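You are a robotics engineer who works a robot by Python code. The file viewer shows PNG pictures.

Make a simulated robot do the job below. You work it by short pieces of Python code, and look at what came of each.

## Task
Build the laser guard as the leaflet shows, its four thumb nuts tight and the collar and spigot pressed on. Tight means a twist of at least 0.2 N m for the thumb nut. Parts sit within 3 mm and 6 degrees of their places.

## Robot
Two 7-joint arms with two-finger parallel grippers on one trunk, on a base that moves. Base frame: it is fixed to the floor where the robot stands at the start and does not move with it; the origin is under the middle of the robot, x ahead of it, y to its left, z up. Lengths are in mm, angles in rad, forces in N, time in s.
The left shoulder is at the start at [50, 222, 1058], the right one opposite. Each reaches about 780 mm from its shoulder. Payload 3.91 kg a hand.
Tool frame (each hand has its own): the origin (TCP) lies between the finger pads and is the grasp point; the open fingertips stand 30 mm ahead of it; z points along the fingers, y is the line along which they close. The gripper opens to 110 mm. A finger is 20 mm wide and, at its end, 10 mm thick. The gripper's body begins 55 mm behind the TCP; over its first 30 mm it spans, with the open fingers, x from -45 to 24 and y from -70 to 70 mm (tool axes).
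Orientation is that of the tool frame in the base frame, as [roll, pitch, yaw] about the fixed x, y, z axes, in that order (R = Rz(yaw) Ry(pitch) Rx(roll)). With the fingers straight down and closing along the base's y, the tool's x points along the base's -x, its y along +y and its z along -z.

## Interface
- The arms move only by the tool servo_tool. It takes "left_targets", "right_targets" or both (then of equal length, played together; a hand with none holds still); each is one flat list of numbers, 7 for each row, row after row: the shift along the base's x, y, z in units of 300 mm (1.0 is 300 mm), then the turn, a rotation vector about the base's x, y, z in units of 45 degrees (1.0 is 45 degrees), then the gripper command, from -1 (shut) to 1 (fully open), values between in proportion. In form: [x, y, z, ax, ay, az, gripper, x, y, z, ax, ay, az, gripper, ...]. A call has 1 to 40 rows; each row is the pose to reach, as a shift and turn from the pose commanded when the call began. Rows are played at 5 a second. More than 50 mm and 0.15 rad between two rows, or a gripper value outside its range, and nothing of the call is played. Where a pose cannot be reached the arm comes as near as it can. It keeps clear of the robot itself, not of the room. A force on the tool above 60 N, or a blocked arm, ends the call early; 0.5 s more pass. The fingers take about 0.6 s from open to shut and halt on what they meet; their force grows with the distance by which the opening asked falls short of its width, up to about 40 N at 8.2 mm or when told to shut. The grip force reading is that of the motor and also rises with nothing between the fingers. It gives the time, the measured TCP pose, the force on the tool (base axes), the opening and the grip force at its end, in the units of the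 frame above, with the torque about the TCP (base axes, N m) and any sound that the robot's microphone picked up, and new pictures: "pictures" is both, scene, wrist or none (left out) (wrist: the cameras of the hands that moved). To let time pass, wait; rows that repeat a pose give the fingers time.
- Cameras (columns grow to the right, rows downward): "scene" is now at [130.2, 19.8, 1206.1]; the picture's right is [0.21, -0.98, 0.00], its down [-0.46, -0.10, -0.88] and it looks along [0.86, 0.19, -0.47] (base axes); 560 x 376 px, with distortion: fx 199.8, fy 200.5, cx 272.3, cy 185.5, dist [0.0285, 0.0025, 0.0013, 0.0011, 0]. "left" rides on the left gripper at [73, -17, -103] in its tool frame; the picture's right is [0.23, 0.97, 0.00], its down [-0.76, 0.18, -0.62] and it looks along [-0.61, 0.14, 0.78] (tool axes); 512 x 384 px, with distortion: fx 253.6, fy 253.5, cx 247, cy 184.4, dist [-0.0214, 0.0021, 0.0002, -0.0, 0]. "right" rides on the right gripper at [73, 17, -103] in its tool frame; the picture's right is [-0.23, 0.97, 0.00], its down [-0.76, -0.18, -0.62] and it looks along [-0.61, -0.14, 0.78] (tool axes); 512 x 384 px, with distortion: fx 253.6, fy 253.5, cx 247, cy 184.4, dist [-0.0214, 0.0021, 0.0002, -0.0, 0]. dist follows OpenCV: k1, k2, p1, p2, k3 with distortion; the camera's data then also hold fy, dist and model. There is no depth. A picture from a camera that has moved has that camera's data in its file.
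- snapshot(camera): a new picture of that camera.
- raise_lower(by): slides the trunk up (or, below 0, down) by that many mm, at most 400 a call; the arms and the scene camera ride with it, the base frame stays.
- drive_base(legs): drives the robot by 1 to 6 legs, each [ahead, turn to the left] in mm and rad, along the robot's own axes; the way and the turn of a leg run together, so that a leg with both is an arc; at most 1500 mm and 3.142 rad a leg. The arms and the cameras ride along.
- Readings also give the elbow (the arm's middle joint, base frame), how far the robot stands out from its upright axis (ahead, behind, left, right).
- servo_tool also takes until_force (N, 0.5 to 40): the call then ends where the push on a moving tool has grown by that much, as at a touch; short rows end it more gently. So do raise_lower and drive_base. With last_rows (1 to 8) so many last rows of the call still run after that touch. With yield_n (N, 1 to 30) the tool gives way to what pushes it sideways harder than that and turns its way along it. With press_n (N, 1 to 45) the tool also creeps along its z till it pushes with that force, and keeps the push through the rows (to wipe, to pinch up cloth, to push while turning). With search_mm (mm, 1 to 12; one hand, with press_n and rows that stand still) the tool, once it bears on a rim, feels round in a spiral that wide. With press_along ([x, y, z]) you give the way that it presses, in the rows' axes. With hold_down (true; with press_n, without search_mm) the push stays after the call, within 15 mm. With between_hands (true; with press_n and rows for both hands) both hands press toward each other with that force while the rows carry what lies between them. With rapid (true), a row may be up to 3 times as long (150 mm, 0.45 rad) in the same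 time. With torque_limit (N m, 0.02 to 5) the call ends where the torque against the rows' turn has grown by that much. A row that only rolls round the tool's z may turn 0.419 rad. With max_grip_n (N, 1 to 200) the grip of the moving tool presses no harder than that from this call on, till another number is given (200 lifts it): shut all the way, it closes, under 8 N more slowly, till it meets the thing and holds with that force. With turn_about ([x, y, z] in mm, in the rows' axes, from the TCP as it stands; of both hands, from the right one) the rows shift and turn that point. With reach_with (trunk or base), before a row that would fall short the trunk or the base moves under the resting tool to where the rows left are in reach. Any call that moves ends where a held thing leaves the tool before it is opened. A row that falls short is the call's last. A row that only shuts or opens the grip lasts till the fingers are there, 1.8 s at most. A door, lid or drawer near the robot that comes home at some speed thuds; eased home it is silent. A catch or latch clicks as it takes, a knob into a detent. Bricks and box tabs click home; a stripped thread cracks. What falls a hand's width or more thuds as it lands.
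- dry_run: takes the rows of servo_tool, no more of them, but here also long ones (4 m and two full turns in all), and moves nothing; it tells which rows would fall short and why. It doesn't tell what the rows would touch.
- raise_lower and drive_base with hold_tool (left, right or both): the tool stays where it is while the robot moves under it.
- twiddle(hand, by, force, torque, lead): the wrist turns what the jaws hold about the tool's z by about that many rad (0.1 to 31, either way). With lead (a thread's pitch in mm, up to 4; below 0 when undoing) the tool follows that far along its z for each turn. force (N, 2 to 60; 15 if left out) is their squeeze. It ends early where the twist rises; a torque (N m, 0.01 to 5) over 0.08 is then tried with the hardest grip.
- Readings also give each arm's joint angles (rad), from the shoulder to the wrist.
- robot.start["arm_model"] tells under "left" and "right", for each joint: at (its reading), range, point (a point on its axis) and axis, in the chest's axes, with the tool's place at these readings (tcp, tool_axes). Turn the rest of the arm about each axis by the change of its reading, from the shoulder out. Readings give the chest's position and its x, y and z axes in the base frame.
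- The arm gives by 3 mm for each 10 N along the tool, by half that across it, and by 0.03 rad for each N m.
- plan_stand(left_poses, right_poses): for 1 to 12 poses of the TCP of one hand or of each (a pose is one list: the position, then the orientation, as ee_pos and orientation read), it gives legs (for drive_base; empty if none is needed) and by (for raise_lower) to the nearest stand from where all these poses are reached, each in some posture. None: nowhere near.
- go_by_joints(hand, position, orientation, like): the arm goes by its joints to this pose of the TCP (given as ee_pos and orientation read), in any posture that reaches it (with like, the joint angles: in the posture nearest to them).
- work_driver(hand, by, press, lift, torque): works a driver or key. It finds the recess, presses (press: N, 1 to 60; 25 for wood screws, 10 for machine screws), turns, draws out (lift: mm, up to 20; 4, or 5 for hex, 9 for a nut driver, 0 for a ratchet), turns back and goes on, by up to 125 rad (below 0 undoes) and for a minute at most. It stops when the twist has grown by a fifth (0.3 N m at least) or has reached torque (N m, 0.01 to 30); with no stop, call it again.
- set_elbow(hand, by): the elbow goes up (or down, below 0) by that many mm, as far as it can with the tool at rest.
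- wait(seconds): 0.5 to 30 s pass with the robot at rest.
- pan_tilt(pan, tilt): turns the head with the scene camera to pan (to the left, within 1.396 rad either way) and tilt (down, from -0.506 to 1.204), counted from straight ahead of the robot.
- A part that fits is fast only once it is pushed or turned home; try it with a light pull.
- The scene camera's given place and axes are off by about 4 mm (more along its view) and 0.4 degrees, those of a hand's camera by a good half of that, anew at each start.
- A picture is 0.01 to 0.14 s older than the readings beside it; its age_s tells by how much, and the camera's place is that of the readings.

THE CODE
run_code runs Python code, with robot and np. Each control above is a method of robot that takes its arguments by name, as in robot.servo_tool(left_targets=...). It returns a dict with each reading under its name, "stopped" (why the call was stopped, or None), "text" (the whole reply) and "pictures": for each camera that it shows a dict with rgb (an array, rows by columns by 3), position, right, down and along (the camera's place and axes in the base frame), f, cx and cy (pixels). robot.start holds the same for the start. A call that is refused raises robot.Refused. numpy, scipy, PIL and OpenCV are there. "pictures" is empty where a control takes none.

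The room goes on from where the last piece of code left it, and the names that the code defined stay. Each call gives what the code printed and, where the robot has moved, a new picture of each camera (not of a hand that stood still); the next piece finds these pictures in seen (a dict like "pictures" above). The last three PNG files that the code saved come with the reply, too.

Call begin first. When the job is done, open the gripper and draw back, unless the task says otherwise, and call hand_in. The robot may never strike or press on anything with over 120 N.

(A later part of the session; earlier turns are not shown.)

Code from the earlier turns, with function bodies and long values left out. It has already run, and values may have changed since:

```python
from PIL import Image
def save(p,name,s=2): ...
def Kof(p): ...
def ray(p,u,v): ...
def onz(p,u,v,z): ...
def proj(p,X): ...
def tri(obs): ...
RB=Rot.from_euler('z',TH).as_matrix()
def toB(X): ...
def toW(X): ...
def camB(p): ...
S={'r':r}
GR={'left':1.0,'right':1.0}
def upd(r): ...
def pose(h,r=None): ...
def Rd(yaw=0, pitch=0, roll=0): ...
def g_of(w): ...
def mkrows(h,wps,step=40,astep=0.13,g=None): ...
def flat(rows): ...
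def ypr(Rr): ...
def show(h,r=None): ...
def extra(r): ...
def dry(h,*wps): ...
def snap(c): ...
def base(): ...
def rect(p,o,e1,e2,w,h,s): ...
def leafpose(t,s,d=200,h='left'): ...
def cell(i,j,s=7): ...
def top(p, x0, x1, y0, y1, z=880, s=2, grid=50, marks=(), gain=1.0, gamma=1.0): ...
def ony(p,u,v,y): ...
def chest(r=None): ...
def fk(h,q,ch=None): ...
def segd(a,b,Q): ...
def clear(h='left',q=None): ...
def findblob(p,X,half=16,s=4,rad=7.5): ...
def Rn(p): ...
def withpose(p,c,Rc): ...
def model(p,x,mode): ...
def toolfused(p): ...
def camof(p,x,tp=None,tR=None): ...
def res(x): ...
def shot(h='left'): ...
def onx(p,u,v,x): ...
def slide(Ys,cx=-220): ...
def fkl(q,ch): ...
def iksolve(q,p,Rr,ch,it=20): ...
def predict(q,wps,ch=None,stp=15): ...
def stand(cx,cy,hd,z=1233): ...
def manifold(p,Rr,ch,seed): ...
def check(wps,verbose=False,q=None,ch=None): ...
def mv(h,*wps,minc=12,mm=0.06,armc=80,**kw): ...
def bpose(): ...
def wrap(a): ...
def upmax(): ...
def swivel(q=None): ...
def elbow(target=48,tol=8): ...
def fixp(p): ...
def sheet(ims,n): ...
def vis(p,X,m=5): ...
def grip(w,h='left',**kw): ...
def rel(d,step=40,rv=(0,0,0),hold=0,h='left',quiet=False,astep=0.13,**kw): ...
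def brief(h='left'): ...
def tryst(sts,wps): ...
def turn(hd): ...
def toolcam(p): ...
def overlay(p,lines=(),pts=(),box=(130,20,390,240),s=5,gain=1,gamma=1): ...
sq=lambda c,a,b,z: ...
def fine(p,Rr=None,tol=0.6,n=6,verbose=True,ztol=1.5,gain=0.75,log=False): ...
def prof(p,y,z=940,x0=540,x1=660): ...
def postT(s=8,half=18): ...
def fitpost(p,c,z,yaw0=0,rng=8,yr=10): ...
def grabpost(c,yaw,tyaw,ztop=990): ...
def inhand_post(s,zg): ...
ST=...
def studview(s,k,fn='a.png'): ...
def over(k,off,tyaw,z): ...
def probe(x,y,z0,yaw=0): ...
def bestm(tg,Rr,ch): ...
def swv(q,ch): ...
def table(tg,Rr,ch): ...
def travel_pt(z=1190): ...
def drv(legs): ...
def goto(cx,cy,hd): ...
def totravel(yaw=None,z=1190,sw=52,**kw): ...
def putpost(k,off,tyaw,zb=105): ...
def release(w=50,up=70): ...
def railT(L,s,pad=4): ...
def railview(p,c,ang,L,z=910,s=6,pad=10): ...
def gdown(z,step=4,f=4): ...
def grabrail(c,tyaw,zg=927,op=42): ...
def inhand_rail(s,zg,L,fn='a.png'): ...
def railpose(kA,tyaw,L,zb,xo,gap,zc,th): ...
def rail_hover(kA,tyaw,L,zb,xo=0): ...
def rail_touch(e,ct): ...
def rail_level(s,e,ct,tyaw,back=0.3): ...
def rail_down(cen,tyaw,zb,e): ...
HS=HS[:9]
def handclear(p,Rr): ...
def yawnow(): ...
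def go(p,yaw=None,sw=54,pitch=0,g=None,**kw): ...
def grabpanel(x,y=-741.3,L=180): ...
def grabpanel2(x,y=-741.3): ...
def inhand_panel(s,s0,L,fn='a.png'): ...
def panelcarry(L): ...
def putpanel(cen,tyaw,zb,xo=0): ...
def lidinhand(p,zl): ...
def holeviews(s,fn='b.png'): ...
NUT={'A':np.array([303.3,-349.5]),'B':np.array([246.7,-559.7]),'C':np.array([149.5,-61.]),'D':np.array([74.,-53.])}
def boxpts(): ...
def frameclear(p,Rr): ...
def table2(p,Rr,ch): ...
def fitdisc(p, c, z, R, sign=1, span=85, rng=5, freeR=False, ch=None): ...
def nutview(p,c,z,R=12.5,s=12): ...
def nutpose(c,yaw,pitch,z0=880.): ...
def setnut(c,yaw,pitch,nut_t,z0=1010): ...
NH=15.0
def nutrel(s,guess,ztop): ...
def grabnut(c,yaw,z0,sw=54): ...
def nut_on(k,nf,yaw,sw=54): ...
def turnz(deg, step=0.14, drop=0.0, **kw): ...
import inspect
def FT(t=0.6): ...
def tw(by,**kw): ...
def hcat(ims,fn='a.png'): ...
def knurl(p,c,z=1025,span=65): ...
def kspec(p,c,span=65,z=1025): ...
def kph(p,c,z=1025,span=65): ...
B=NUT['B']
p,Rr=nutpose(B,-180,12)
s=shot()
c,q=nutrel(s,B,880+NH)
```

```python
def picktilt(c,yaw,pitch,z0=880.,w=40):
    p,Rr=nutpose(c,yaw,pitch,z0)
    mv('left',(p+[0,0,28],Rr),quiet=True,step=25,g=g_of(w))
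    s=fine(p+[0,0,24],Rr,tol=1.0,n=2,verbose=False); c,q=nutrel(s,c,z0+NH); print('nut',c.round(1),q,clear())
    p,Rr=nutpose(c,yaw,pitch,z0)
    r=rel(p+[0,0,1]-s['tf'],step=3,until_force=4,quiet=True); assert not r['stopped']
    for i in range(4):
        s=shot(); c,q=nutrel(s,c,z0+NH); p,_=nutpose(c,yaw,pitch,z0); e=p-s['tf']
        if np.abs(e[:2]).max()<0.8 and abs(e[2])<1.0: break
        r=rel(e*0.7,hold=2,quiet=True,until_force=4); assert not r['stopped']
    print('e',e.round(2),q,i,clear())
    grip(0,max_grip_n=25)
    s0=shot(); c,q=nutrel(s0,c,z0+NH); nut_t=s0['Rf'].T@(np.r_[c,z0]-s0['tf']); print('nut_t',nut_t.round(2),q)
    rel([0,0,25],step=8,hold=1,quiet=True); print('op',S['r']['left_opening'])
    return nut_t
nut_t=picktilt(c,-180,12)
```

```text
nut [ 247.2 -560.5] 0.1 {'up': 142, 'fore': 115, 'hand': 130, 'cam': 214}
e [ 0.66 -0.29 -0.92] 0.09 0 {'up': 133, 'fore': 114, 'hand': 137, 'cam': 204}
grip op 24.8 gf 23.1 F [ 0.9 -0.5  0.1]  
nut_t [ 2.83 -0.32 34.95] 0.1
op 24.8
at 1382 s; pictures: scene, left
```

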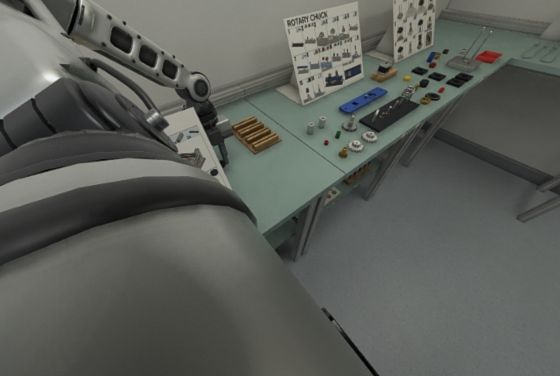

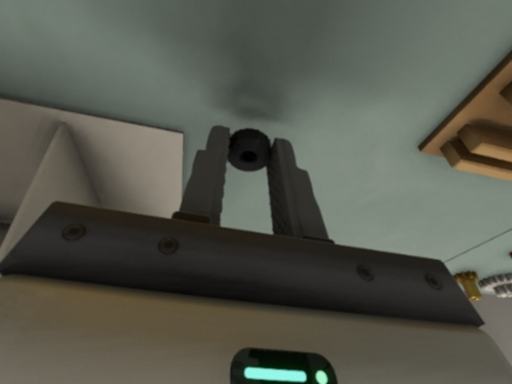

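```python
p=pose('left')[0]
mv('left',(p+[30,-10,120],None),quiet=True,step=30)
mv('left',(p+[70,-20,200],Rd(-170,12)),quiet=True,step=30)
mv('left',(travel_pt(1190),Rd(-165,12)),quiet=True,step=35); elbow(52,6); print(S['r']['left_opening'],clear())
for st in [(-250,-130,-74.5),(-255,-88,-72),(-255,-88,-80),(-280,-60,-75)]:
    print(st)
    for yaw in(-75,-225): table(np.r_[ST['FR'],1047],Rd(yaw),stand(*st))
    table(np.r_[385,-225,1044],Rd(-180,12),stand(*st))
print([(y,round(handclear(np.r_[ST['FR'],1044],Rd(y)))) for y in range(-260,-40,15)])
```

```text
24.8 {'up': 166, 'fore': 237, 'hand': 244, 'cam': 324}
(-250, -130, -74.5)
[ 266. -280. 1047.] 31:0.18/131 39:0.27/131 48:0.38/131 60:0.43/131 73:0.43/131 79:0.43/122 q7 0.2
[ 266. -280. 1047.] 29:0.15/131 41:0.29/131 49:0.40/131 58:0.43/131 68:0.43/131 80:0.43/120 q7 -2.4
[ 385 -225 1044] 30:0.25/168 40:0.42/160 48:0.54/152 59:0.63/140 70:0.55/127 79:0.45/115 q7 -2.2
(-255, -88, -72)
[ 266. -280. 1047.] 30:0.16/131 38:0.26/131 51:0.45/131 61:0.57/131 71:0.57/131 80:0.56/128 q7 0.3
[ 266. -280. 1047.] 31:0.17/131 39:0.28/131 43:0.34/131 43:0.34/131 89:0.43/112 89:0.43/112 q7 -2.3
[ 385 -225 1044] 30:0.22/168 39:0.38/162 49:0.54/155 59:0.65/146 69:0.55/136 78:0.46/126 q7 -2.1
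(-255, -88, -80)
[ 266. -280. 1047.] 30:0.18/131 38:0.27/131 50:0.41/131 58:0.49/131 68:0.49/131 80:0.49/124 q7 0.2
[ 266. -280. 1047.] 31:0.20/131 39:0.29/131 48:0.39/131 60:0.49/131 70:0.49/131 79:0.49/126 q7 -2.4
[ 385 -225 1044] 28:0.21/169 41:0.44/159 50:0.56/152 61:0.64/140 70:0.54/129 80:0.43/116 q7 -2.2
(-280, -60, -75)
[ 266. -280. 1047.] 30:0.20/131 39:0.31/131 48:0.43/131 62:0.62/131 72:0.67/131 77:0.60/131 q7 0.2
[ 266. -280. 1047.] 31:0.21/131 39:0.32/131 48:0.44/131 53:0.50/131 53:0.50/131 90:0.43/117 q7 -2.4
[ 385 -225 1044]  q7 
[(-260, 17), (-245, 18), (-230, 21), (-215, 27), (-200, 36), (-185, 38), (-170, 39), (-155, 33), (-140, 25), (-125, 20), (-110, 18), (-95, 18), (-80, 21), (-65, 17), (-50, 4)]
at 1386 s; pictures: scene, left
```

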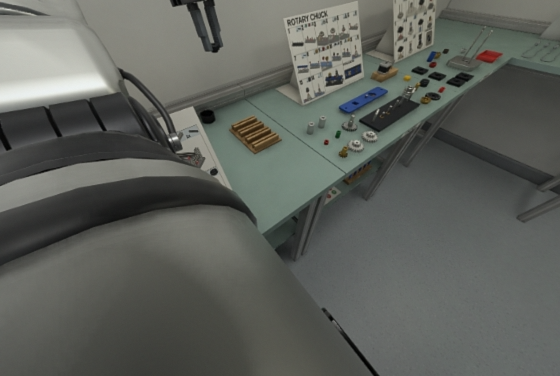

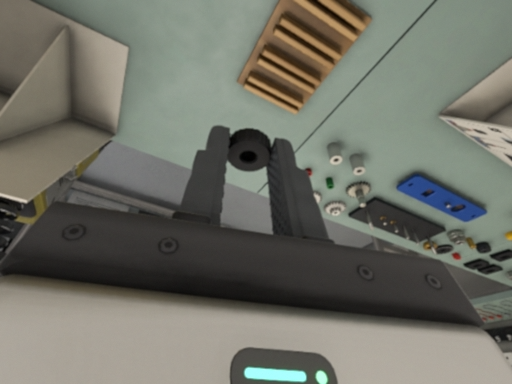

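```python
goto(-255,-92,-72)
print(pose('left')[0],ypr(pose('left')[1]),clear(),S['r']['left_opening'])
go([385,-225,1110],-165,pitch=12)
s=shot(); studview(s,'FR',None); print(nutrel(s,ST['BR'],1025))
b=setnut((385,-225),-165,12,nut_t)
```

```text
base [-250.6  -89.4    0. ] -71.92 chest z 1235.0 [-477.0, 5.0] [385.0, 293.0, 724.0, 528.0]
[ 425.38955637 -214.79437919 1190.3       ] [-147.0126701    11.97481792   -0.14854811] {'up': 178, 'fore': 248, 'hand': 258, 'cam': 348} 24.8
(array([ 407.03390512, -280.10957813]), 0.1)
fine [ 390.2 -224.1 1051.8] [-1.650e+02  1.196e+01  1.100e-01] after 1
 p [ 390.2 -223.1 1046.7] ypr [-165.    11.9   -0. ] F [0.1 0.2 0.1] T [ 0.02  0.01 -0.03] op 24.8 | stopped in row 14 (left hand): the force on the tool changed by as much as was asked; the commanded pose now lies on the row's line, as far along as the tool got 
nut foot [ 386.3 -225.3 1011.9]
at 1397 s; pictures: scene, right, left
```

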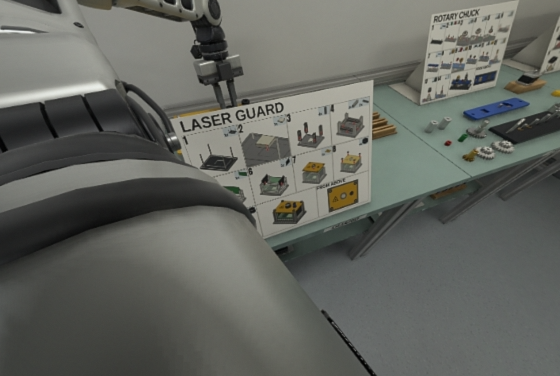

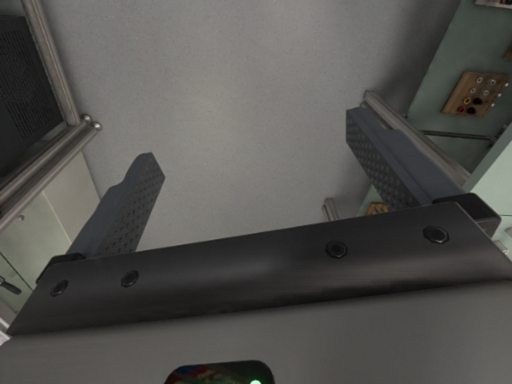

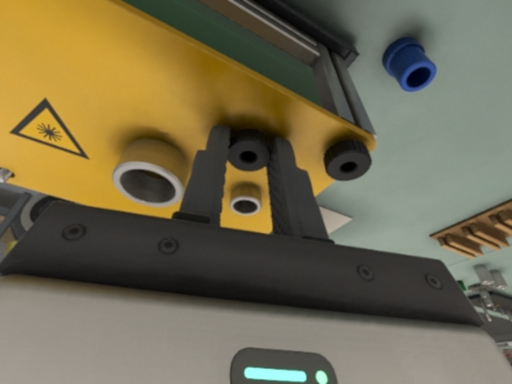

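```python
def settle(d=1.5):
    r=rel([0,0,-d],step=0.8,hold=2,quiet=True); f=FT(0.5); print('settle',f[0],f[2]); return f
settle()
release(40,45)
s=shot(); c,q=nutrel(s,b[:2],1010+NH); print(c,q)
nf=grabnut(c,-165,1010); print(nf)
```

```text
settle [-0.3  0.6  2.2] [ 390.2 -223.1 1046.7]
grip op 39.4 gf 0.1 F [-0.1  0.5  0.8]  
[ 386.35286059 -225.35270058] 0.1
nut [ 385.4 -225.2] 0.1
e [ 0.33 -0.36  0.04] 0.09 1
grip op 24.8 gf 22.7 F [ 0.4 -0.   0.1]  
in hand [ 0.04 -0.32] 0.1 foot z 33.4 [-1.6497e+02  1.1000e-01 -3.1000e-01]
[ 0.03687902 -0.3209054  33.35274348]
at 1407 s; pictures: scene, left, a.png
```

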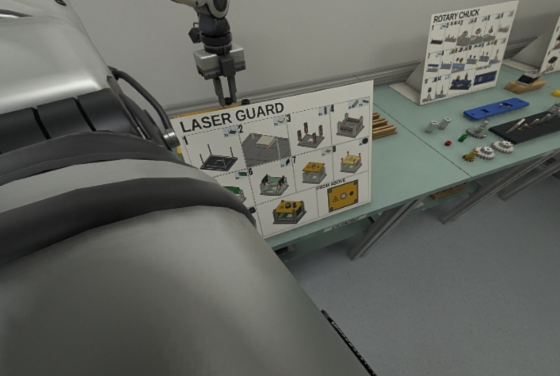

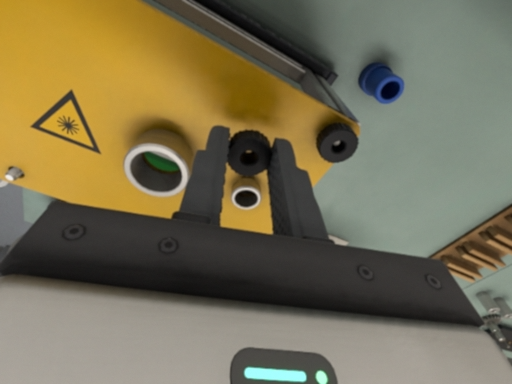

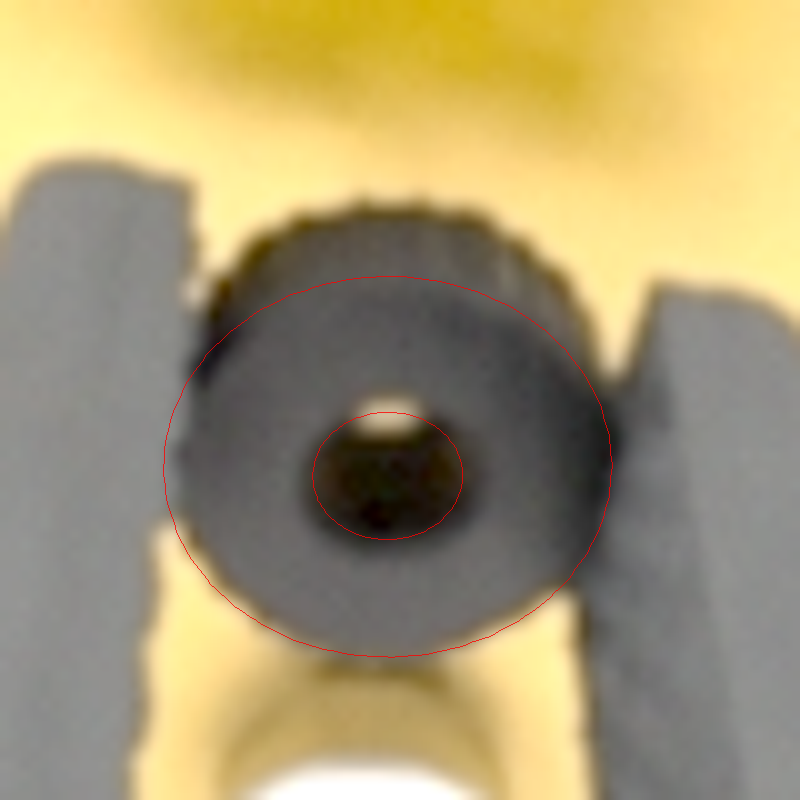

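```python
go([345,-255,1095],-110)
go([280,-280,1090],-82)
s,im=nut_on('FR',nf,-82); im.save('a.png'); print(clear(),handclear(*pose('left')),S['r']['left_joint angles'])
```

```text
fine [ 267.1 -280.1 1055. ] [-8.21e+01 -3.00e-02  0.00e+00] after 2
 p [ 266.1 -280.1 1049.3] ypr [-82.1  -0.1   0. ] F [-0.2  0.6 -0.1] T [ 0.01 -0.03  0.01] op 24.8 | stopped in row 14 (left hand): the force on the tool changed by as much as was asked; the commanded pose now lies on the row's line, as far along as the tool got 
foot [ 266.73 -279.75 1015.55]
{'up': 178, 'fore': 132, 'hand': 97, 'cam': 70} 19.86622616771585 [-0.154, 2.105, -0.239, 1.946, 1.976, -1.035, 0.065]
at 1417 s; pictures: scene, left, a.png
```

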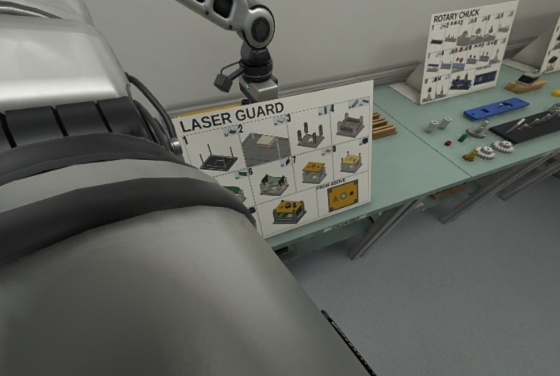

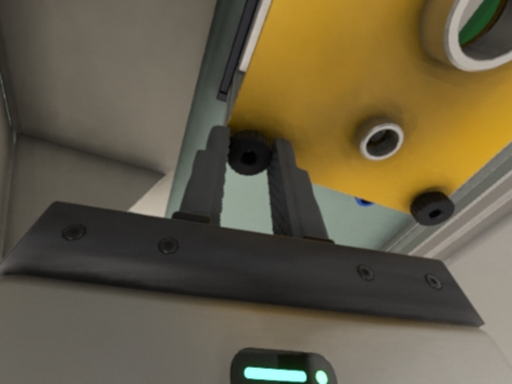

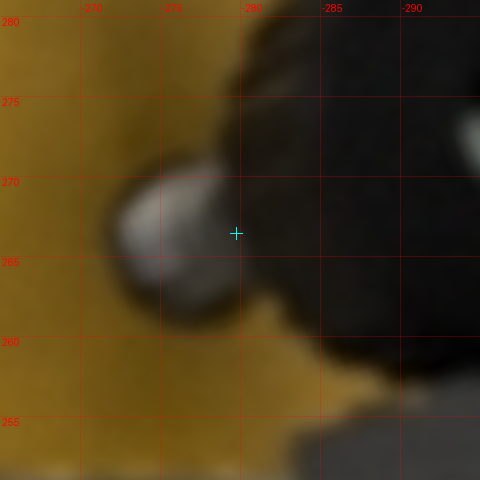

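```python
r=turnz(143,press_n=4,torque_limit=0.2)
s=shot(); print('foot',(s['tf']+s['Rf']@nf).round(2),yawnow(),clear(),swivel())
```

```text
p [ 266.2 -280.3 1048.8] ypr [ 1.35e+02 -0.00e+00  1.00e-01] F [-0.3  0.4  3.7] T [0.04 0.09 0.03] op 24.8 |  
foot [ 267.26 -280.93 1014.98] -224.99222601377917 {'up': 146, 'fore': 132, 'hand': 98, 'cam': 161} (np.float64(73.94987034399902), np.float64(230.46966533809692))
at 1421 s; pictures: scene, left
```

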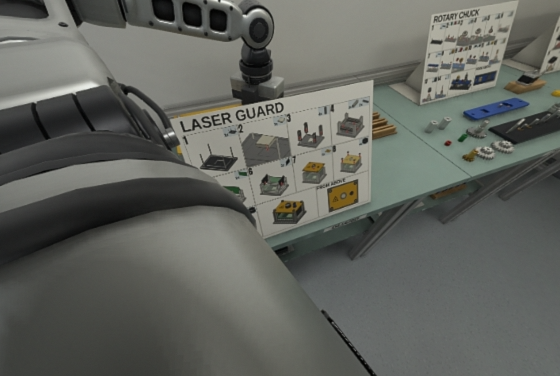

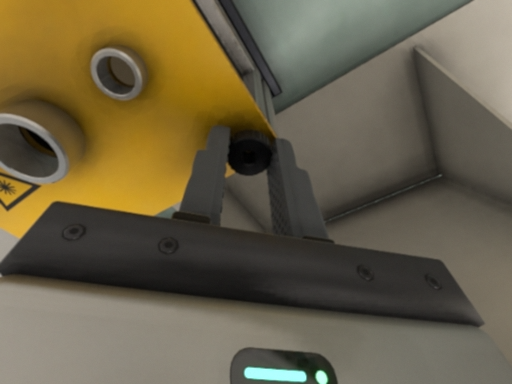

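```python
def pulltest():
    z0=pose('left')[0][2]; tot=0
    for i in range(7):
        r=rel([0,0,1.0],step=0.5,hold=2,quiet=True); tot+=1; f=FT(0.5); print(f[0],f[2],r['stopped'] or '')
        if f[0][2]<-2.2: ok=True;break
        if f[2][2]>z0+0.9: ok=False;break
    else: ok=False
    print('held' if ok else 'NOT held',tot); return ok
ok=pulltest()
```

```text
[0.83 1.76 3.7 ] [ 266.3 -280.3 1048.8] 
[-0.42 -3.7  -0.5 ] [ 266.3 -280.3 1048.8] 
[-1.01 -2.49 -1.2 ] [ 266.3 -280.3 1048.8] 
[ 2.11 -2.35 -5.3 ] [ 266.3 -280.3 1048.9] 
held 4
at 1427 s; pictures: scene
```

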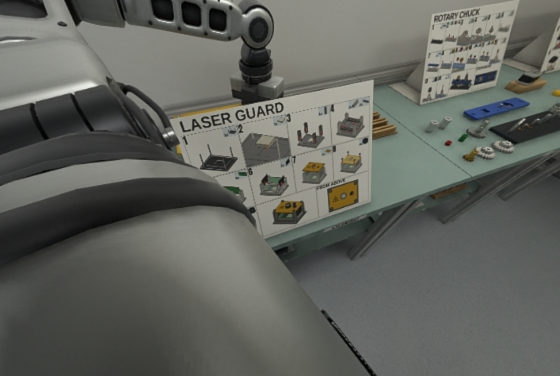

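```python
rel([0,0,-1.6],step=0.8,hold=2,quiet=True)
import io,contextlib
def quietly(f,*a,**k):
    with contextlib.redirect_stdout(io.StringIO()): return f(*a,**k)
def nutz(s,k):
    # height of the nut's top from its apparent place (the stud's place is known)
    c,q=nutrel(s,ST[k],1027); d=(ST[k]-s['position'][:2]); t=((c-ST[k])@d)/(d@d); return 1027+t*(s['position'][2]-1027)/(1+t),q
def stroke(k,foot,y0=-80,deg=145,gn=20,tl=0.14):
    quietly(grip,35)
    tp=np.r_[ST[k],foot+33.5]
    go(None,y0)
    s=fine(tp,Rd(y0),tol=0.55,n=4,ztol=0.8,gain=0.65,verbose=False); zt=nutz(s,k)
    g=quietly(grip,0,max_grip_n=gn); assert 23<g['left_opening']<26
    r=quietly(turnz,deg,drop=1.25*deg/360,torque_limit=tl)
    print('top %.1f'%zt[0],'turned %.0f'%(y0-yawnow()),'F',(np.array(r['left_ft_force'])@RB).round(1),'Tz',r['left_ft_torque'][2],'z',pose('left')[0][2],(r['stopped'] or '')[:75],extra(r) if not r['stopped'] else '')
    return (y0-yawnow()),r
foot=1014.9
for i in range(5):
    d,r=stroke('FR',foot); foot-=1.25*d/360
    if r['stopped']: break
print(foot)
```

```text
top 1029.9 turned 145 F [ 3.7 -1.8 -0.8] Tz 0.02 z 1047.0  
top 1029.8 turned 145 F [-0.8  1.3 -0.3] Tz 0.01 z 1046.3  
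top 1028.1 turned 145 F [ 1.7 -3.8  0.3] Tz 0.01 z 1046.6  
top 1029.4 turned 145 F [ 4.2 -0.8  0.1] Tz 0.03 z 1045.5  
top 1028.1 turned 145 F [4.9 1.  0. ] Tz 0.0 z 1046.1  
1012.3821770228908
at 1509 s; pictures: scene
```

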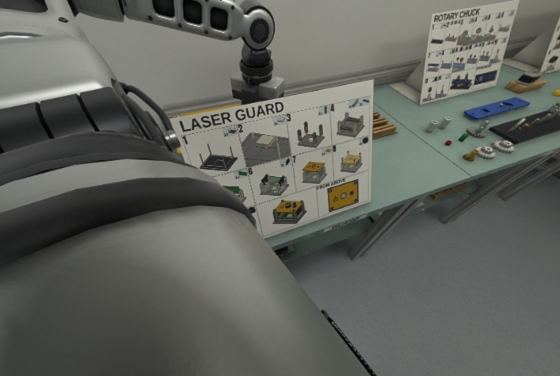

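```python
for i in range(7):
    d,r=stroke('FR',max(foot,1010)); foot-=1.25*d/360
    if r['stopped']: break
print(foot)
s=shot(); print(nutz(s,'FR'))
Image.fromarray(s['rgb']).crop((150,60,350,220)).resize((1000,800),Image.BICUBIC).save('a.png')
```

```text
top 1028.3 turned 145 F [ 3.2 -4.2  1.2] Tz 0.05 z 1045.9  
top 1027.3 turned 145 F [ 3.3 -5.  -0.4] Tz 0.02 z 1044.3  
top 1026.1 turned 145 F [ 4.4 -3.1 -0.6] Tz -0.01 z 1044.7  
top 1026.3 turned 133 F [ 1.2 -0.1  1.3] Tz -0.1 z 1042.6 stopped in row 18 (left hand): the torque grew by the amount asked; the com 
1010.4095774475577
(np.float64(1023.2165077369098), 0.11)
at 1578 s; pictures: scene, left, a.png
```

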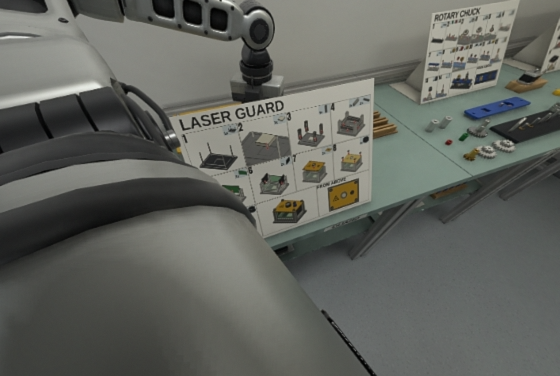

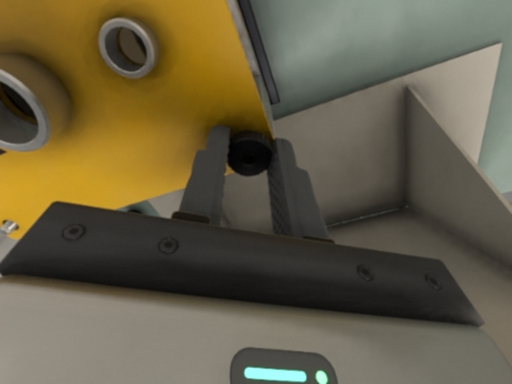

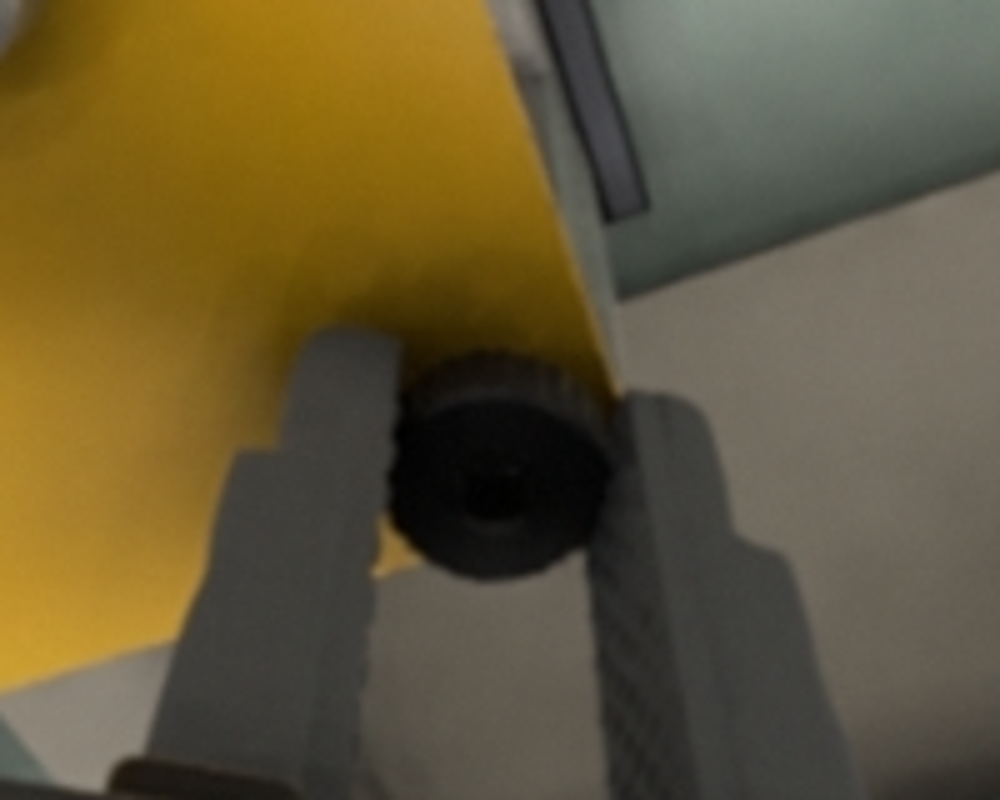

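```python
def tight_once(k,y0=None,tl=0.3,ang=0.6,st=0.02):
    quietly(grip,35)
    if y0 is not None: go(None,y0)
    y=yawnow(); s=fine(np.r_[ST[k],1043.8],Rd(y),tol=0.55,n=4,ztol=0.8,gain=0.65,verbose=False); ph0=kph(s,ST[k]); zt=nutz(s,k)[0]
    quietly(grip,0,max_grip_n=200); f=FT(); y=yawnow()
    assert min(handclear(pose('left')[0],Rd(y-np.degrees(ang)*t)) for t in(0,.5,1))>12
    r=rel([0,0,0],rv=(0,0,-ang),astep=st,hold=0,quiet=True,torque_limit=tl); d=y-yawnow()
    print('top %.1f T0 %.2f'%(zt,f[1][2]),'F0',f[0],'turned %.1f'%d,'Tz',r['left_ft_torque'][2],'phase0',ph0,(r['stopped'] or '')[:70],extra(r) if not r['stopped'] else '', 'sound' in r['text'] and r['text'])
    return d,r
d,r=tight_once('FR',-140)
d,r=tight_once('FR')
```

```text
top 1025.0 T0 0.01 F0 [ 1.41 -2.45 -0.3 ] turned 33.8 Tz 0.3 phase0 (3.7, 0.082)   False
top 1024.8 T0 -0.01 F0 [ 0.01 -2.14  0.3 ] turned 5.4 Tz -0.06 phase0 (3.6, 0.077) stopped in row 6 (left hand): the torque grew by the amount asked; the  False
at 1600 s; pictures: scene, left
```

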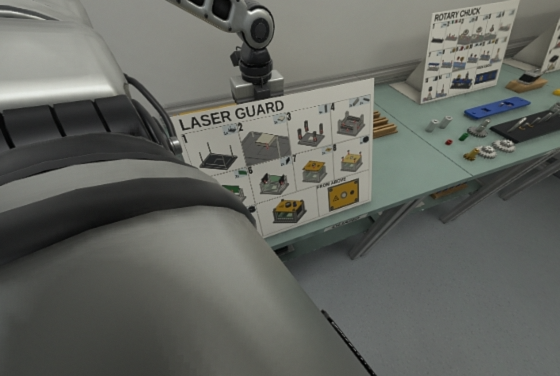

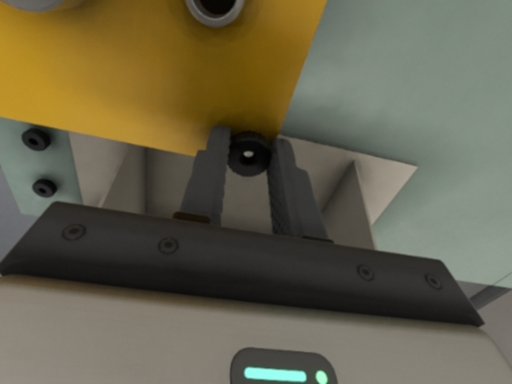

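```python
d,r=tight_once('FR',-150,tl=0.3,ang=0.3,st=0.015)
quietly(grip,36); s=shot(); print(kph(s,ST['FR']),nutz(s,'FR'))
```

```text
top 1024.0 T0 -0.01 F0 [ 0.73 -1.68  0.3 ] turned 4.4 Tz -0.06 phase0 (-1.0, 0.091) stopped in row 7 (left hand): the torque grew by the amount asked; the  False
(-3.5, 0.094) (np.float64(1024.3141011581922), 0.08)
at 1609 s; pictures: scene, left
```

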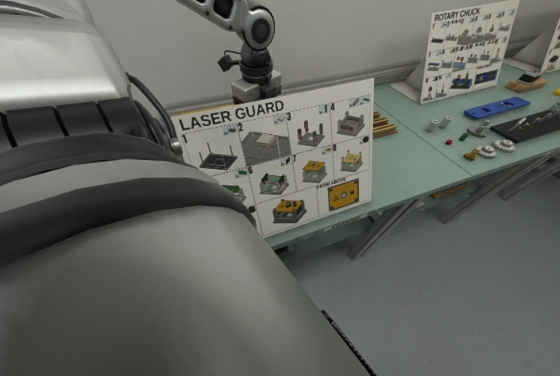

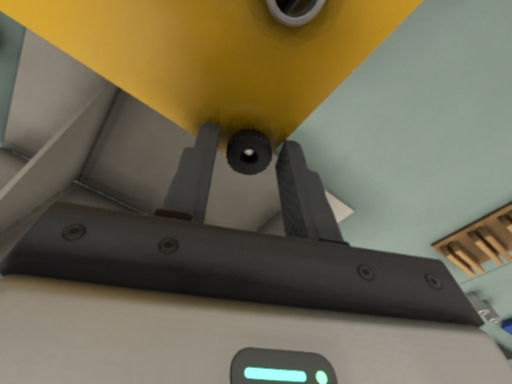

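```python
d,r=tight_once('FR',None,tl=0.33,ang=0.3,st=0.015)
d,r=tight_once('FR',None,tl=0.27,ang=0.12,st=0.012)
quietly(grip,36); s=shot(); print(kph(s,ST['FR']),nutz(s,'FR'))
```

```text
top 1025.1 T0 0.02 F0 [-0.76 -2.82 -1.1 ] turned 15.8 Tz -0.16 phase0 (-4.1, 0.1) stopped in row 20 (left hand): the torque grew by the amount asked; th  False
top 1024.7 T0 -0.02 F0 [-0.92 -0.05 -0.3 ] turned 0.5 Tz -0.04 phase0 (-1.4, 0.091) stopped in row 3 (left hand): the torque grew by the amount asked; the  False
(-1.9, 0.089) (np.float64(1024.3959912479713), 0.09)
at 1625 s; pictures: scene, left
```

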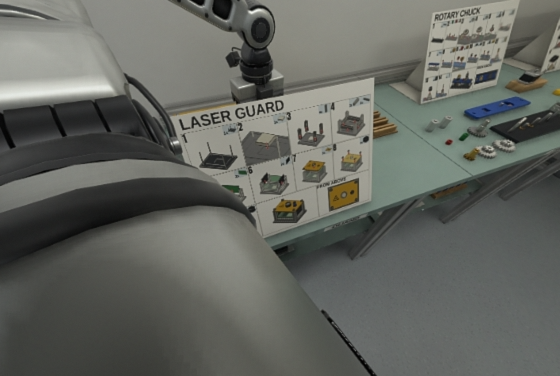

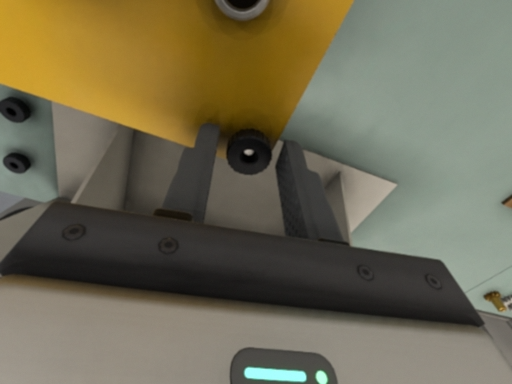

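```python
rel([0,0,25],step=10,quiet=True); go([330,-200,1130],-130)
for nm in 'CD':
    for yaw,pi in((-90,25),(-90,30),(-110,28),(-70,28)):
        p,Rr=nutpose(NUT[nm],yaw,pi); print(nm,yaw,pi,round(handclear(p,Rr)),round(frameclear(p,Rr)))
for st in [(-255,-92,-72),(-255,100,-90),(-255,250,-90),(-255,350,-90),(-400,100,-70),(-450,0,-60),(-350,250,-80)]:
    print(st)
    for nm in 'CD':
        p,Rr=nutpose(NUT[nm],-90,28); table(p,Rr,stand(*st))
```

```text
C -90 25 34 29
C -90 30 42 33
C -110 28 56 15
C -70 28 20 51
D -90 25 36 101
D -90 30 36 104
D -110 28 40 88
D -70 28 28 121
(-255, -92, -72)
[150. -49. 912.] 25:0.15/138 44:-0.01/138 49:-0.06/138 59:-0.17/138 69:-0.27/138 79:-0.38/138 q7 -0.9
[ 74. -41. 912.] 27:-0.07/153 27:-0.07/153 27:-0.07/153 27:-0.07/153 27:-0.07/153 27:-0.07/153 q7 -0.5
(-255, 100, -90)
[150. -49. 912.] 30:0.07/138 40:0.07/138 49:0.07/138 60:0.07/138 71:-0.02/138 80:-0.12/138 q7 0.6
[ 74. -41. 912.] 30:-0.12/153 39:-0.12/153 50:-0.12/153 60:-0.12/153 70:-0.12/153 78:-0.22/153 q7 0.9
(-255, 250, -90)
[150. -49. 912.] 29:0.26/138 39:0.26/138 49:0.26/138 60:0.26/138 69:0.26/138 79:0.14/138 q7 1.0
[ 74. -41. 912.] 29:0.08/153 40:0.08/153 50:0.08/153 60:0.08/153 70:0.08/153 78:-0.21/153 q7 1.3
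(-255, 350, -90)
[150. -49. 912.]  q7 
[ 74. -41. 912.]  q7 
(-400, 100, -70)
[150. -49. 912.] 30:-0.13/138 40:0.60/138 49:0.60/138 60:0.60/138 70:0.46/138 79:0.20/138 q7 -0.3
[ 74. -41. 912.] 29:0.32/153 40:0.32/153 50:0.32/153 60:0.32/153 70:0.32/153 81:0.16/153 q7 0.4
(-450, 0, -60)
[150. -49. 912.] 29:-0.26/138 40:0.21/138 49:0.55/138 59:0.80/138 70:0.40/138 81:0.09/138 q7 -0.9
[ 74. -41. 912.] 30:-0.12/153 40:0.49/153 50:0.49/153 60:0.49/153 70:0.45/153 81:0.22/153 q7 -0.5
(-350, 250, -80)
[150. -49. 912.] 30:0.46/138 38:0.53/138 38:0.53/138 67:0.60/138 69:0.57/138 81:-0.27/138 q7 0.3
[ 74. -41. 912.] 29:0.37/153 39:0.37/153 50:0.37/153 60:0.37/153 70:0.37/153 79:-0.46/153 q7 0.7
at 1628 s; pictures: scene, left
```

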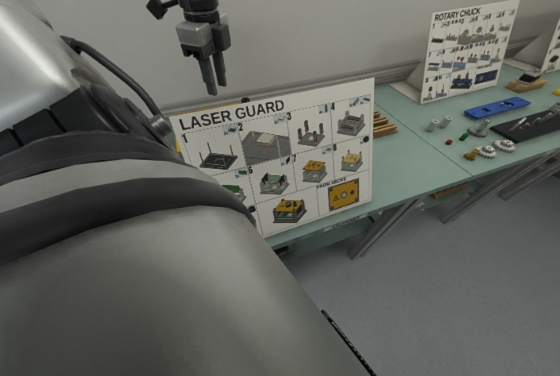

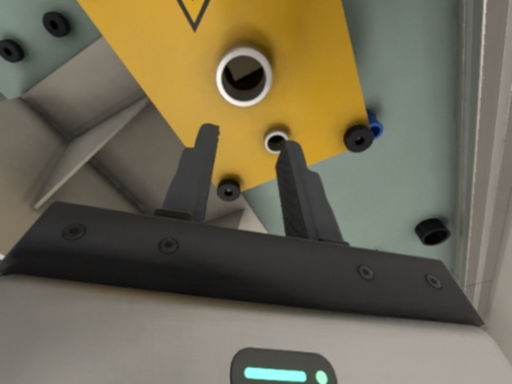

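```python
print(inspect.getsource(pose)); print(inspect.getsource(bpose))
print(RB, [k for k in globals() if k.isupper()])
print('right hand',pose('right')[0].round())
r=upd(robot.pan_tilt(pan=1.39,tilt=0.8)); Image.fromarray(r['pictures']['scene']['rgb']).resize((1120,752),Image.BICUBIC).save('a.png')
r=upd(robot.pan_tilt(pan=-1.39,tilt=0.8)); Image.fromarray(r['pictures']['scene']['rgb']).resize((1120,752),Image.BICUBIC).save('b.png'); PR=r['pictures']['scene']
Image.fromarray(robot.start['pictures']['scene']['rgb']).resize((1120,752),Image.BICUBIC).save('c.png')
```

```text
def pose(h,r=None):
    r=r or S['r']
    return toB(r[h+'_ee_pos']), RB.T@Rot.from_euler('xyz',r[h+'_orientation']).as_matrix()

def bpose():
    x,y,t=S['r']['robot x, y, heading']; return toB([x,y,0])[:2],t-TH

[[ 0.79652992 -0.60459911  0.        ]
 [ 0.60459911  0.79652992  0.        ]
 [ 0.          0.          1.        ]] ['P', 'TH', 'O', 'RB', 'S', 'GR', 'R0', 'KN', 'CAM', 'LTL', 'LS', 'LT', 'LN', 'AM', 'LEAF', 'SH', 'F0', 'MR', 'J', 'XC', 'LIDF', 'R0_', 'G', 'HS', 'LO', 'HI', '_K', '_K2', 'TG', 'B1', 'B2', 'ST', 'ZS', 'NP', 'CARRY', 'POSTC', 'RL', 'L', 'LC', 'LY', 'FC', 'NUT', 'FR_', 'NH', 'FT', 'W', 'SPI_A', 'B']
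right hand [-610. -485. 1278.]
at 1632 s; pictures: scene, a.png, b.png, c.png
```

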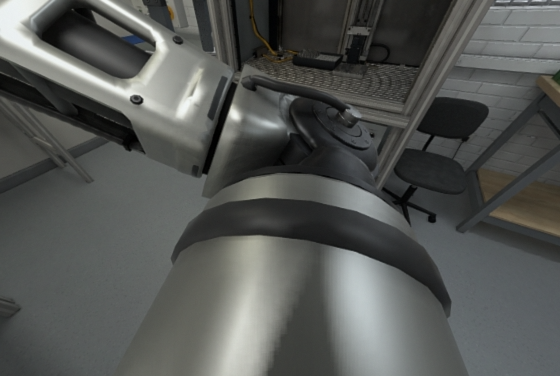

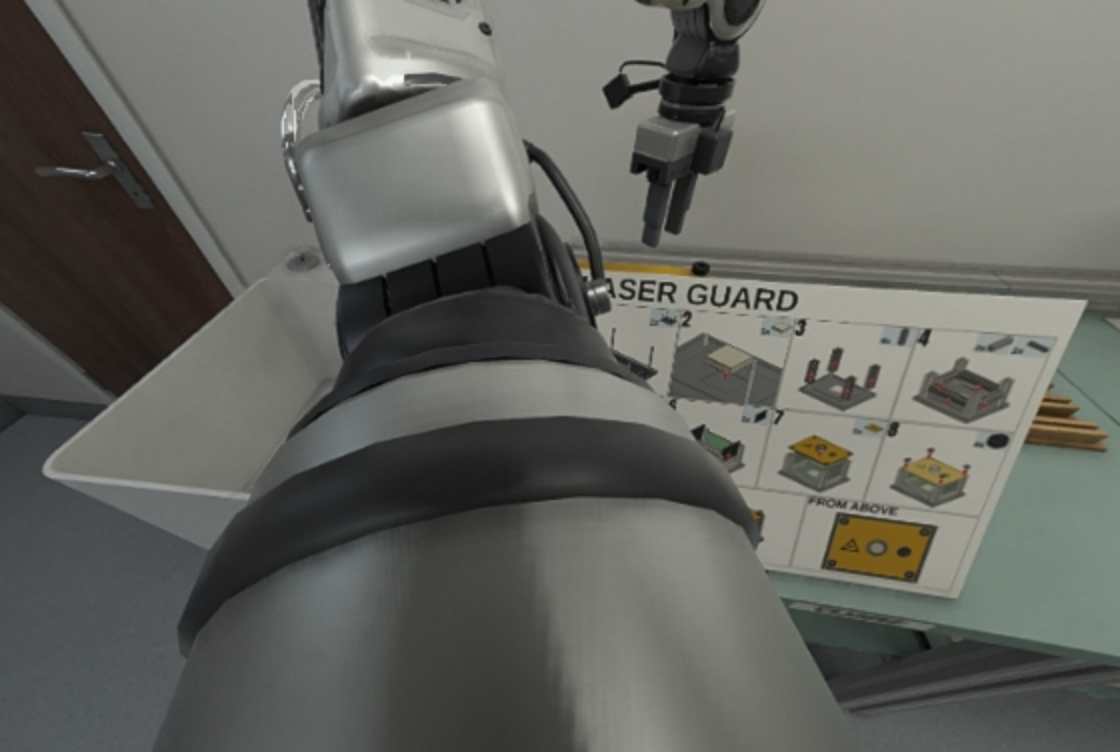

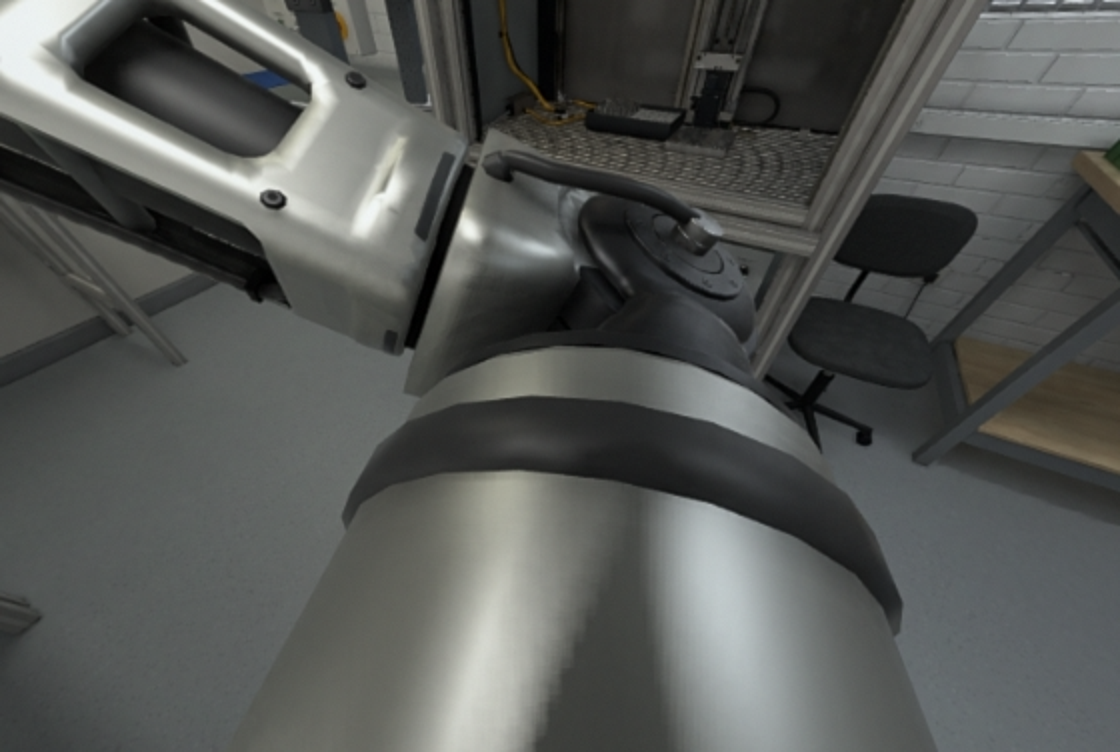

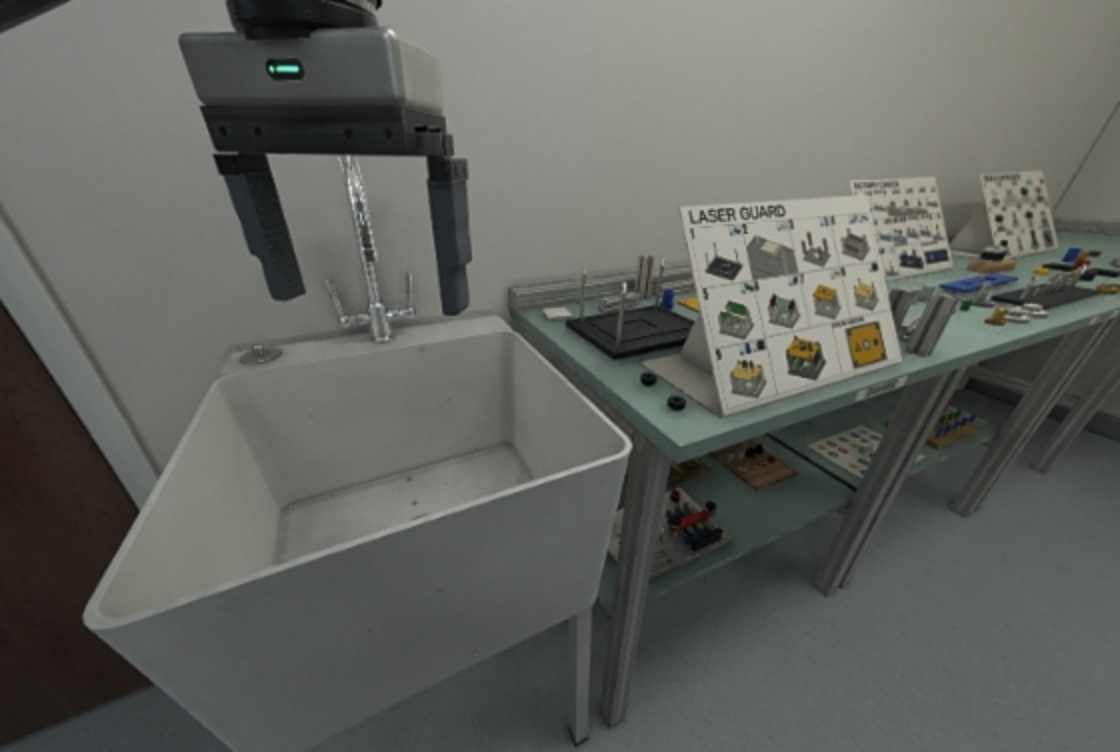

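```python
print('start',toB([0,0,0]))
def onz_raw(p,u,v,z):
    d=np.array(p['right'])*(u-p['cx'])/p['f']+np.array(p['down'])*(v-p['cy'])/p['f']+np.array(p['along']); o=np.array(p['position']); return toB(o+d*(z-o[2])/d[2])
for nm,uv in (('machine leg',(755/2,378/2)),('chair wheel',(865/2,440/2)),('table leg',(920/2,460/2)),('far leg',(180/2,362/2))): print(nm,onz_raw(PR,*uv,0).round())
for st in [(-330,100,-75),(-340,150,-75),(-330,60,-62),(-350,100,-65),(-380,60,-60),(-330,150,-65)]:
    print(st)
    for nm in 'CD':
        p,Rr=nutpose(NUT[nm],-100,28); table(p,Rr,stand(*st))
    table(np.r_[130,-10,1100],Rd(-100,28),stand(*st))
    table(np.r_[300,-100,1045],Rd(-100,28),stand(*st))
    table(np.r_[ST['FL'],1045],Rd(-100),stand(*st))
    table(np.r_[ST['BL'],1045],Rd(-100),stand(*st))
```

```text
start [-420.29212145  394.84799942    0.        ]
machine leg [-1897.    88.     0.]
chair wheel [-1746.   531.     0.]
table leg [-1741.   718.     0.]
far leg [ -690. -2370.     0.]
(-330, 100, -75)
[151. -50. 912.] 31:0.38/139 40:0.38/139 49:0.38/139 59:0.38/139 69:0.38/139 79:0.28/139 q7 -0.3
[ 76. -42. 912.] 30:0.14/147 39:0.13/147 50:0.13/147 59:0.13/147 69:0.13/147 78:0.13/147 q7 0.5
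[ 130  -10 1100] 29:-0.24/213 40:-0.05/213 49:0.01/213 59:0.07/213 70:0.12/213 78:0.12/213 q7 -0.5
[ 300 -100 1045] 28:-0.26/180 41:0.09/180 50:0.33/180 60:0.53/180 70:0.71/180 79:0.75/180 q7 -0.8
[ 266.  -80. 1045.] 30:0.27/130 38:0.36/130 47:0.47/130 61:0.63/130 69:0.70/130 80:0.56/130 q7 -0.4
[ 406.  -80. 1045.]  q7 
(-340, 150, -75)
[151. -50. 912.] 30:0.48/139 32:0.48/139 59:0.48/139 60:0.48/139 70:0.46/139 78:0.19/139 q7 -0.2
[ 76. -42. 912.] 29:0.23/147 39:0.23/147 50:0.23/147 60:0.23/147 69:0.23/147 80:0.06/147 q7 0.4
[ 130  -10 1100] 29:-0.20/213 40:0.07/213 48:0.15/213 61:0.20/213 68:0.20/213 80:0.20/213 q7 -0.3
[ 300 -100 1045] 29:-0.24/180 39:0.03/180 49:0.29/180 61:0.54/180 71:0.73/180 80:0.87/180 q7 -0.7
[ 266.  -80. 1045.]  q7 
[ 406.  -80. 1045.]  q7 
(-330, 60, -62)
[151. -50. 912.] 29:0.42/139 40:0.42/139 49:0.42/139 60:0.42/139 61:0.42/139 61:0.42/139 q7 -0.3
[ 76. -42. 912.] 29:0.17/147 40:0.17/147 50:0.17/147 62:0.17/147 69:0.17/147 78:0.00/147 q7 0.2
[ 130  -10 1100] 30:-0.19/213 39:0.08/213 51:0.16/213 60:0.16/213 64:0.16/213 79:0.16/213 q7 -0.5
[ 300 -100 1045]  q7 
[ 266.  -80. 1045.]  q7 
[ 406.  -80. 1045.]  q7 
(-350, 100, -65)
[151. -50. 912.] 29:0.06/139 39:0.51/139 49:0.51/139 59:0.51/139 64:0.51/139 80:-0.09/139 q7 -0.3
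[ 76. -42. 912.] 29:0.25/147 40:0.25/147 49:0.25/147 54:0.25/147 69:0.25/147 79:-0.07/147 q7 0.2
[ 130  -10 1100] 29:-0.20/213 39:0.12/213 50:0.24/213 59:0.25/213 70:0.25/213 79:0.25/213 q7 -0.4
[ 300 -100 1045]  q7 
[ 266.  -80. 1045.]  q7 
[ 406.  -80. 1045.]  q7 
(-380, 60, -60)
[151. -50. 912.] 29:-0.18/139 40:0.42/139 51:0.62/139 60:0.62/139 71:0.27/139 78:-0.18/139 q7 -0.6
[ 76. -42. 912.] 29:0.34/147 39:0.34/147 51:0.34/147 60:0.34/147 63:0.34/147 86:-0.14/147 q7 -0.2
[ 130  -10 1100] 30:-0.20/213 41:0.13/213 50:0.29/213 60:0.36/213 70:0.36/213 79:0.36/213 q7 -0.6
[ 300 -100 1045]  q7 
[ 266.  -80. 1045.]  q7 
[ 406.  -80. 1045.]  q7 
(-330, 150, -65)
[151. -50. 912.]  q7 
[ 76. -42. 912.]  q7 
[ 130  -10 1100] 29:-0.14/213 40:0.16/213 48:0.24/213 48:0.24/213 81:0.24/213 81:0.24/213 q7 -0.2
[ 300 -100 1045]  q7 
[ 266.  -80. 1045.]  q7 
[ 406.  -80. 1045.]  q7
at 1632 s; pictures: none, as the robot has not moved
```

```python
upd(robot.pan_tilt(pan=0.9,tilt=0.9))
totravel(-105)
goto(-335,110,-69)
print(pose('left')[0],clear(),swivel(),S['r']['left_joint angles'])
for nm in 'CD':
    p,Rr=nutpose(NUT[nm],-100,28); ax=-Rr[:,2]
    print(nm,round(handclear(p,Rr)),round(frameclear(p,Rr)),check([([250,20,1130],Rd(-100,15)),(p+ax*130,Rr),(p+[0,0,28],Rr),(p,Rr)]))
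```

```text
base [-341.9  110.3    0. ] -69.23 chest z 1237.3 [-481.0, 2.0] [381.0, 293.0, 676.0, 528.0]
[ 350.43382547   29.16151519 1198.6       ] {'up': 363, 'fore': 322, 'hand': 226, 'cam': 310} (np.float64(47.44856929598186), np.float64(145.59674384410323)) [-0.058, 2.231, -0.401, 1.23, 2.351, -1.431, -1.093]
C 48 22 {'margin': 0.3, 'joint': 2, 'err': np.float64(0.1), 'up': 326, 'fore': 137, 'q': [-0.38, 1.94, -0.55, 2.04, 1.77, -0.09, -0.33], 'elb': [166.0, 194.0, 1322.0]}
D 40 95 {'margin': 0.08, 'joint': 4, 'err': np.float64(0.1), 'up': 280, 'fore': 148, 'q': [-0.78, 2.28, -0.42, 2.29, 2.35, 0.4, -0.69], 'elb': [152.0, 89.0, 1358.0]}
at 1641 s; pictures: scene, right, left
```

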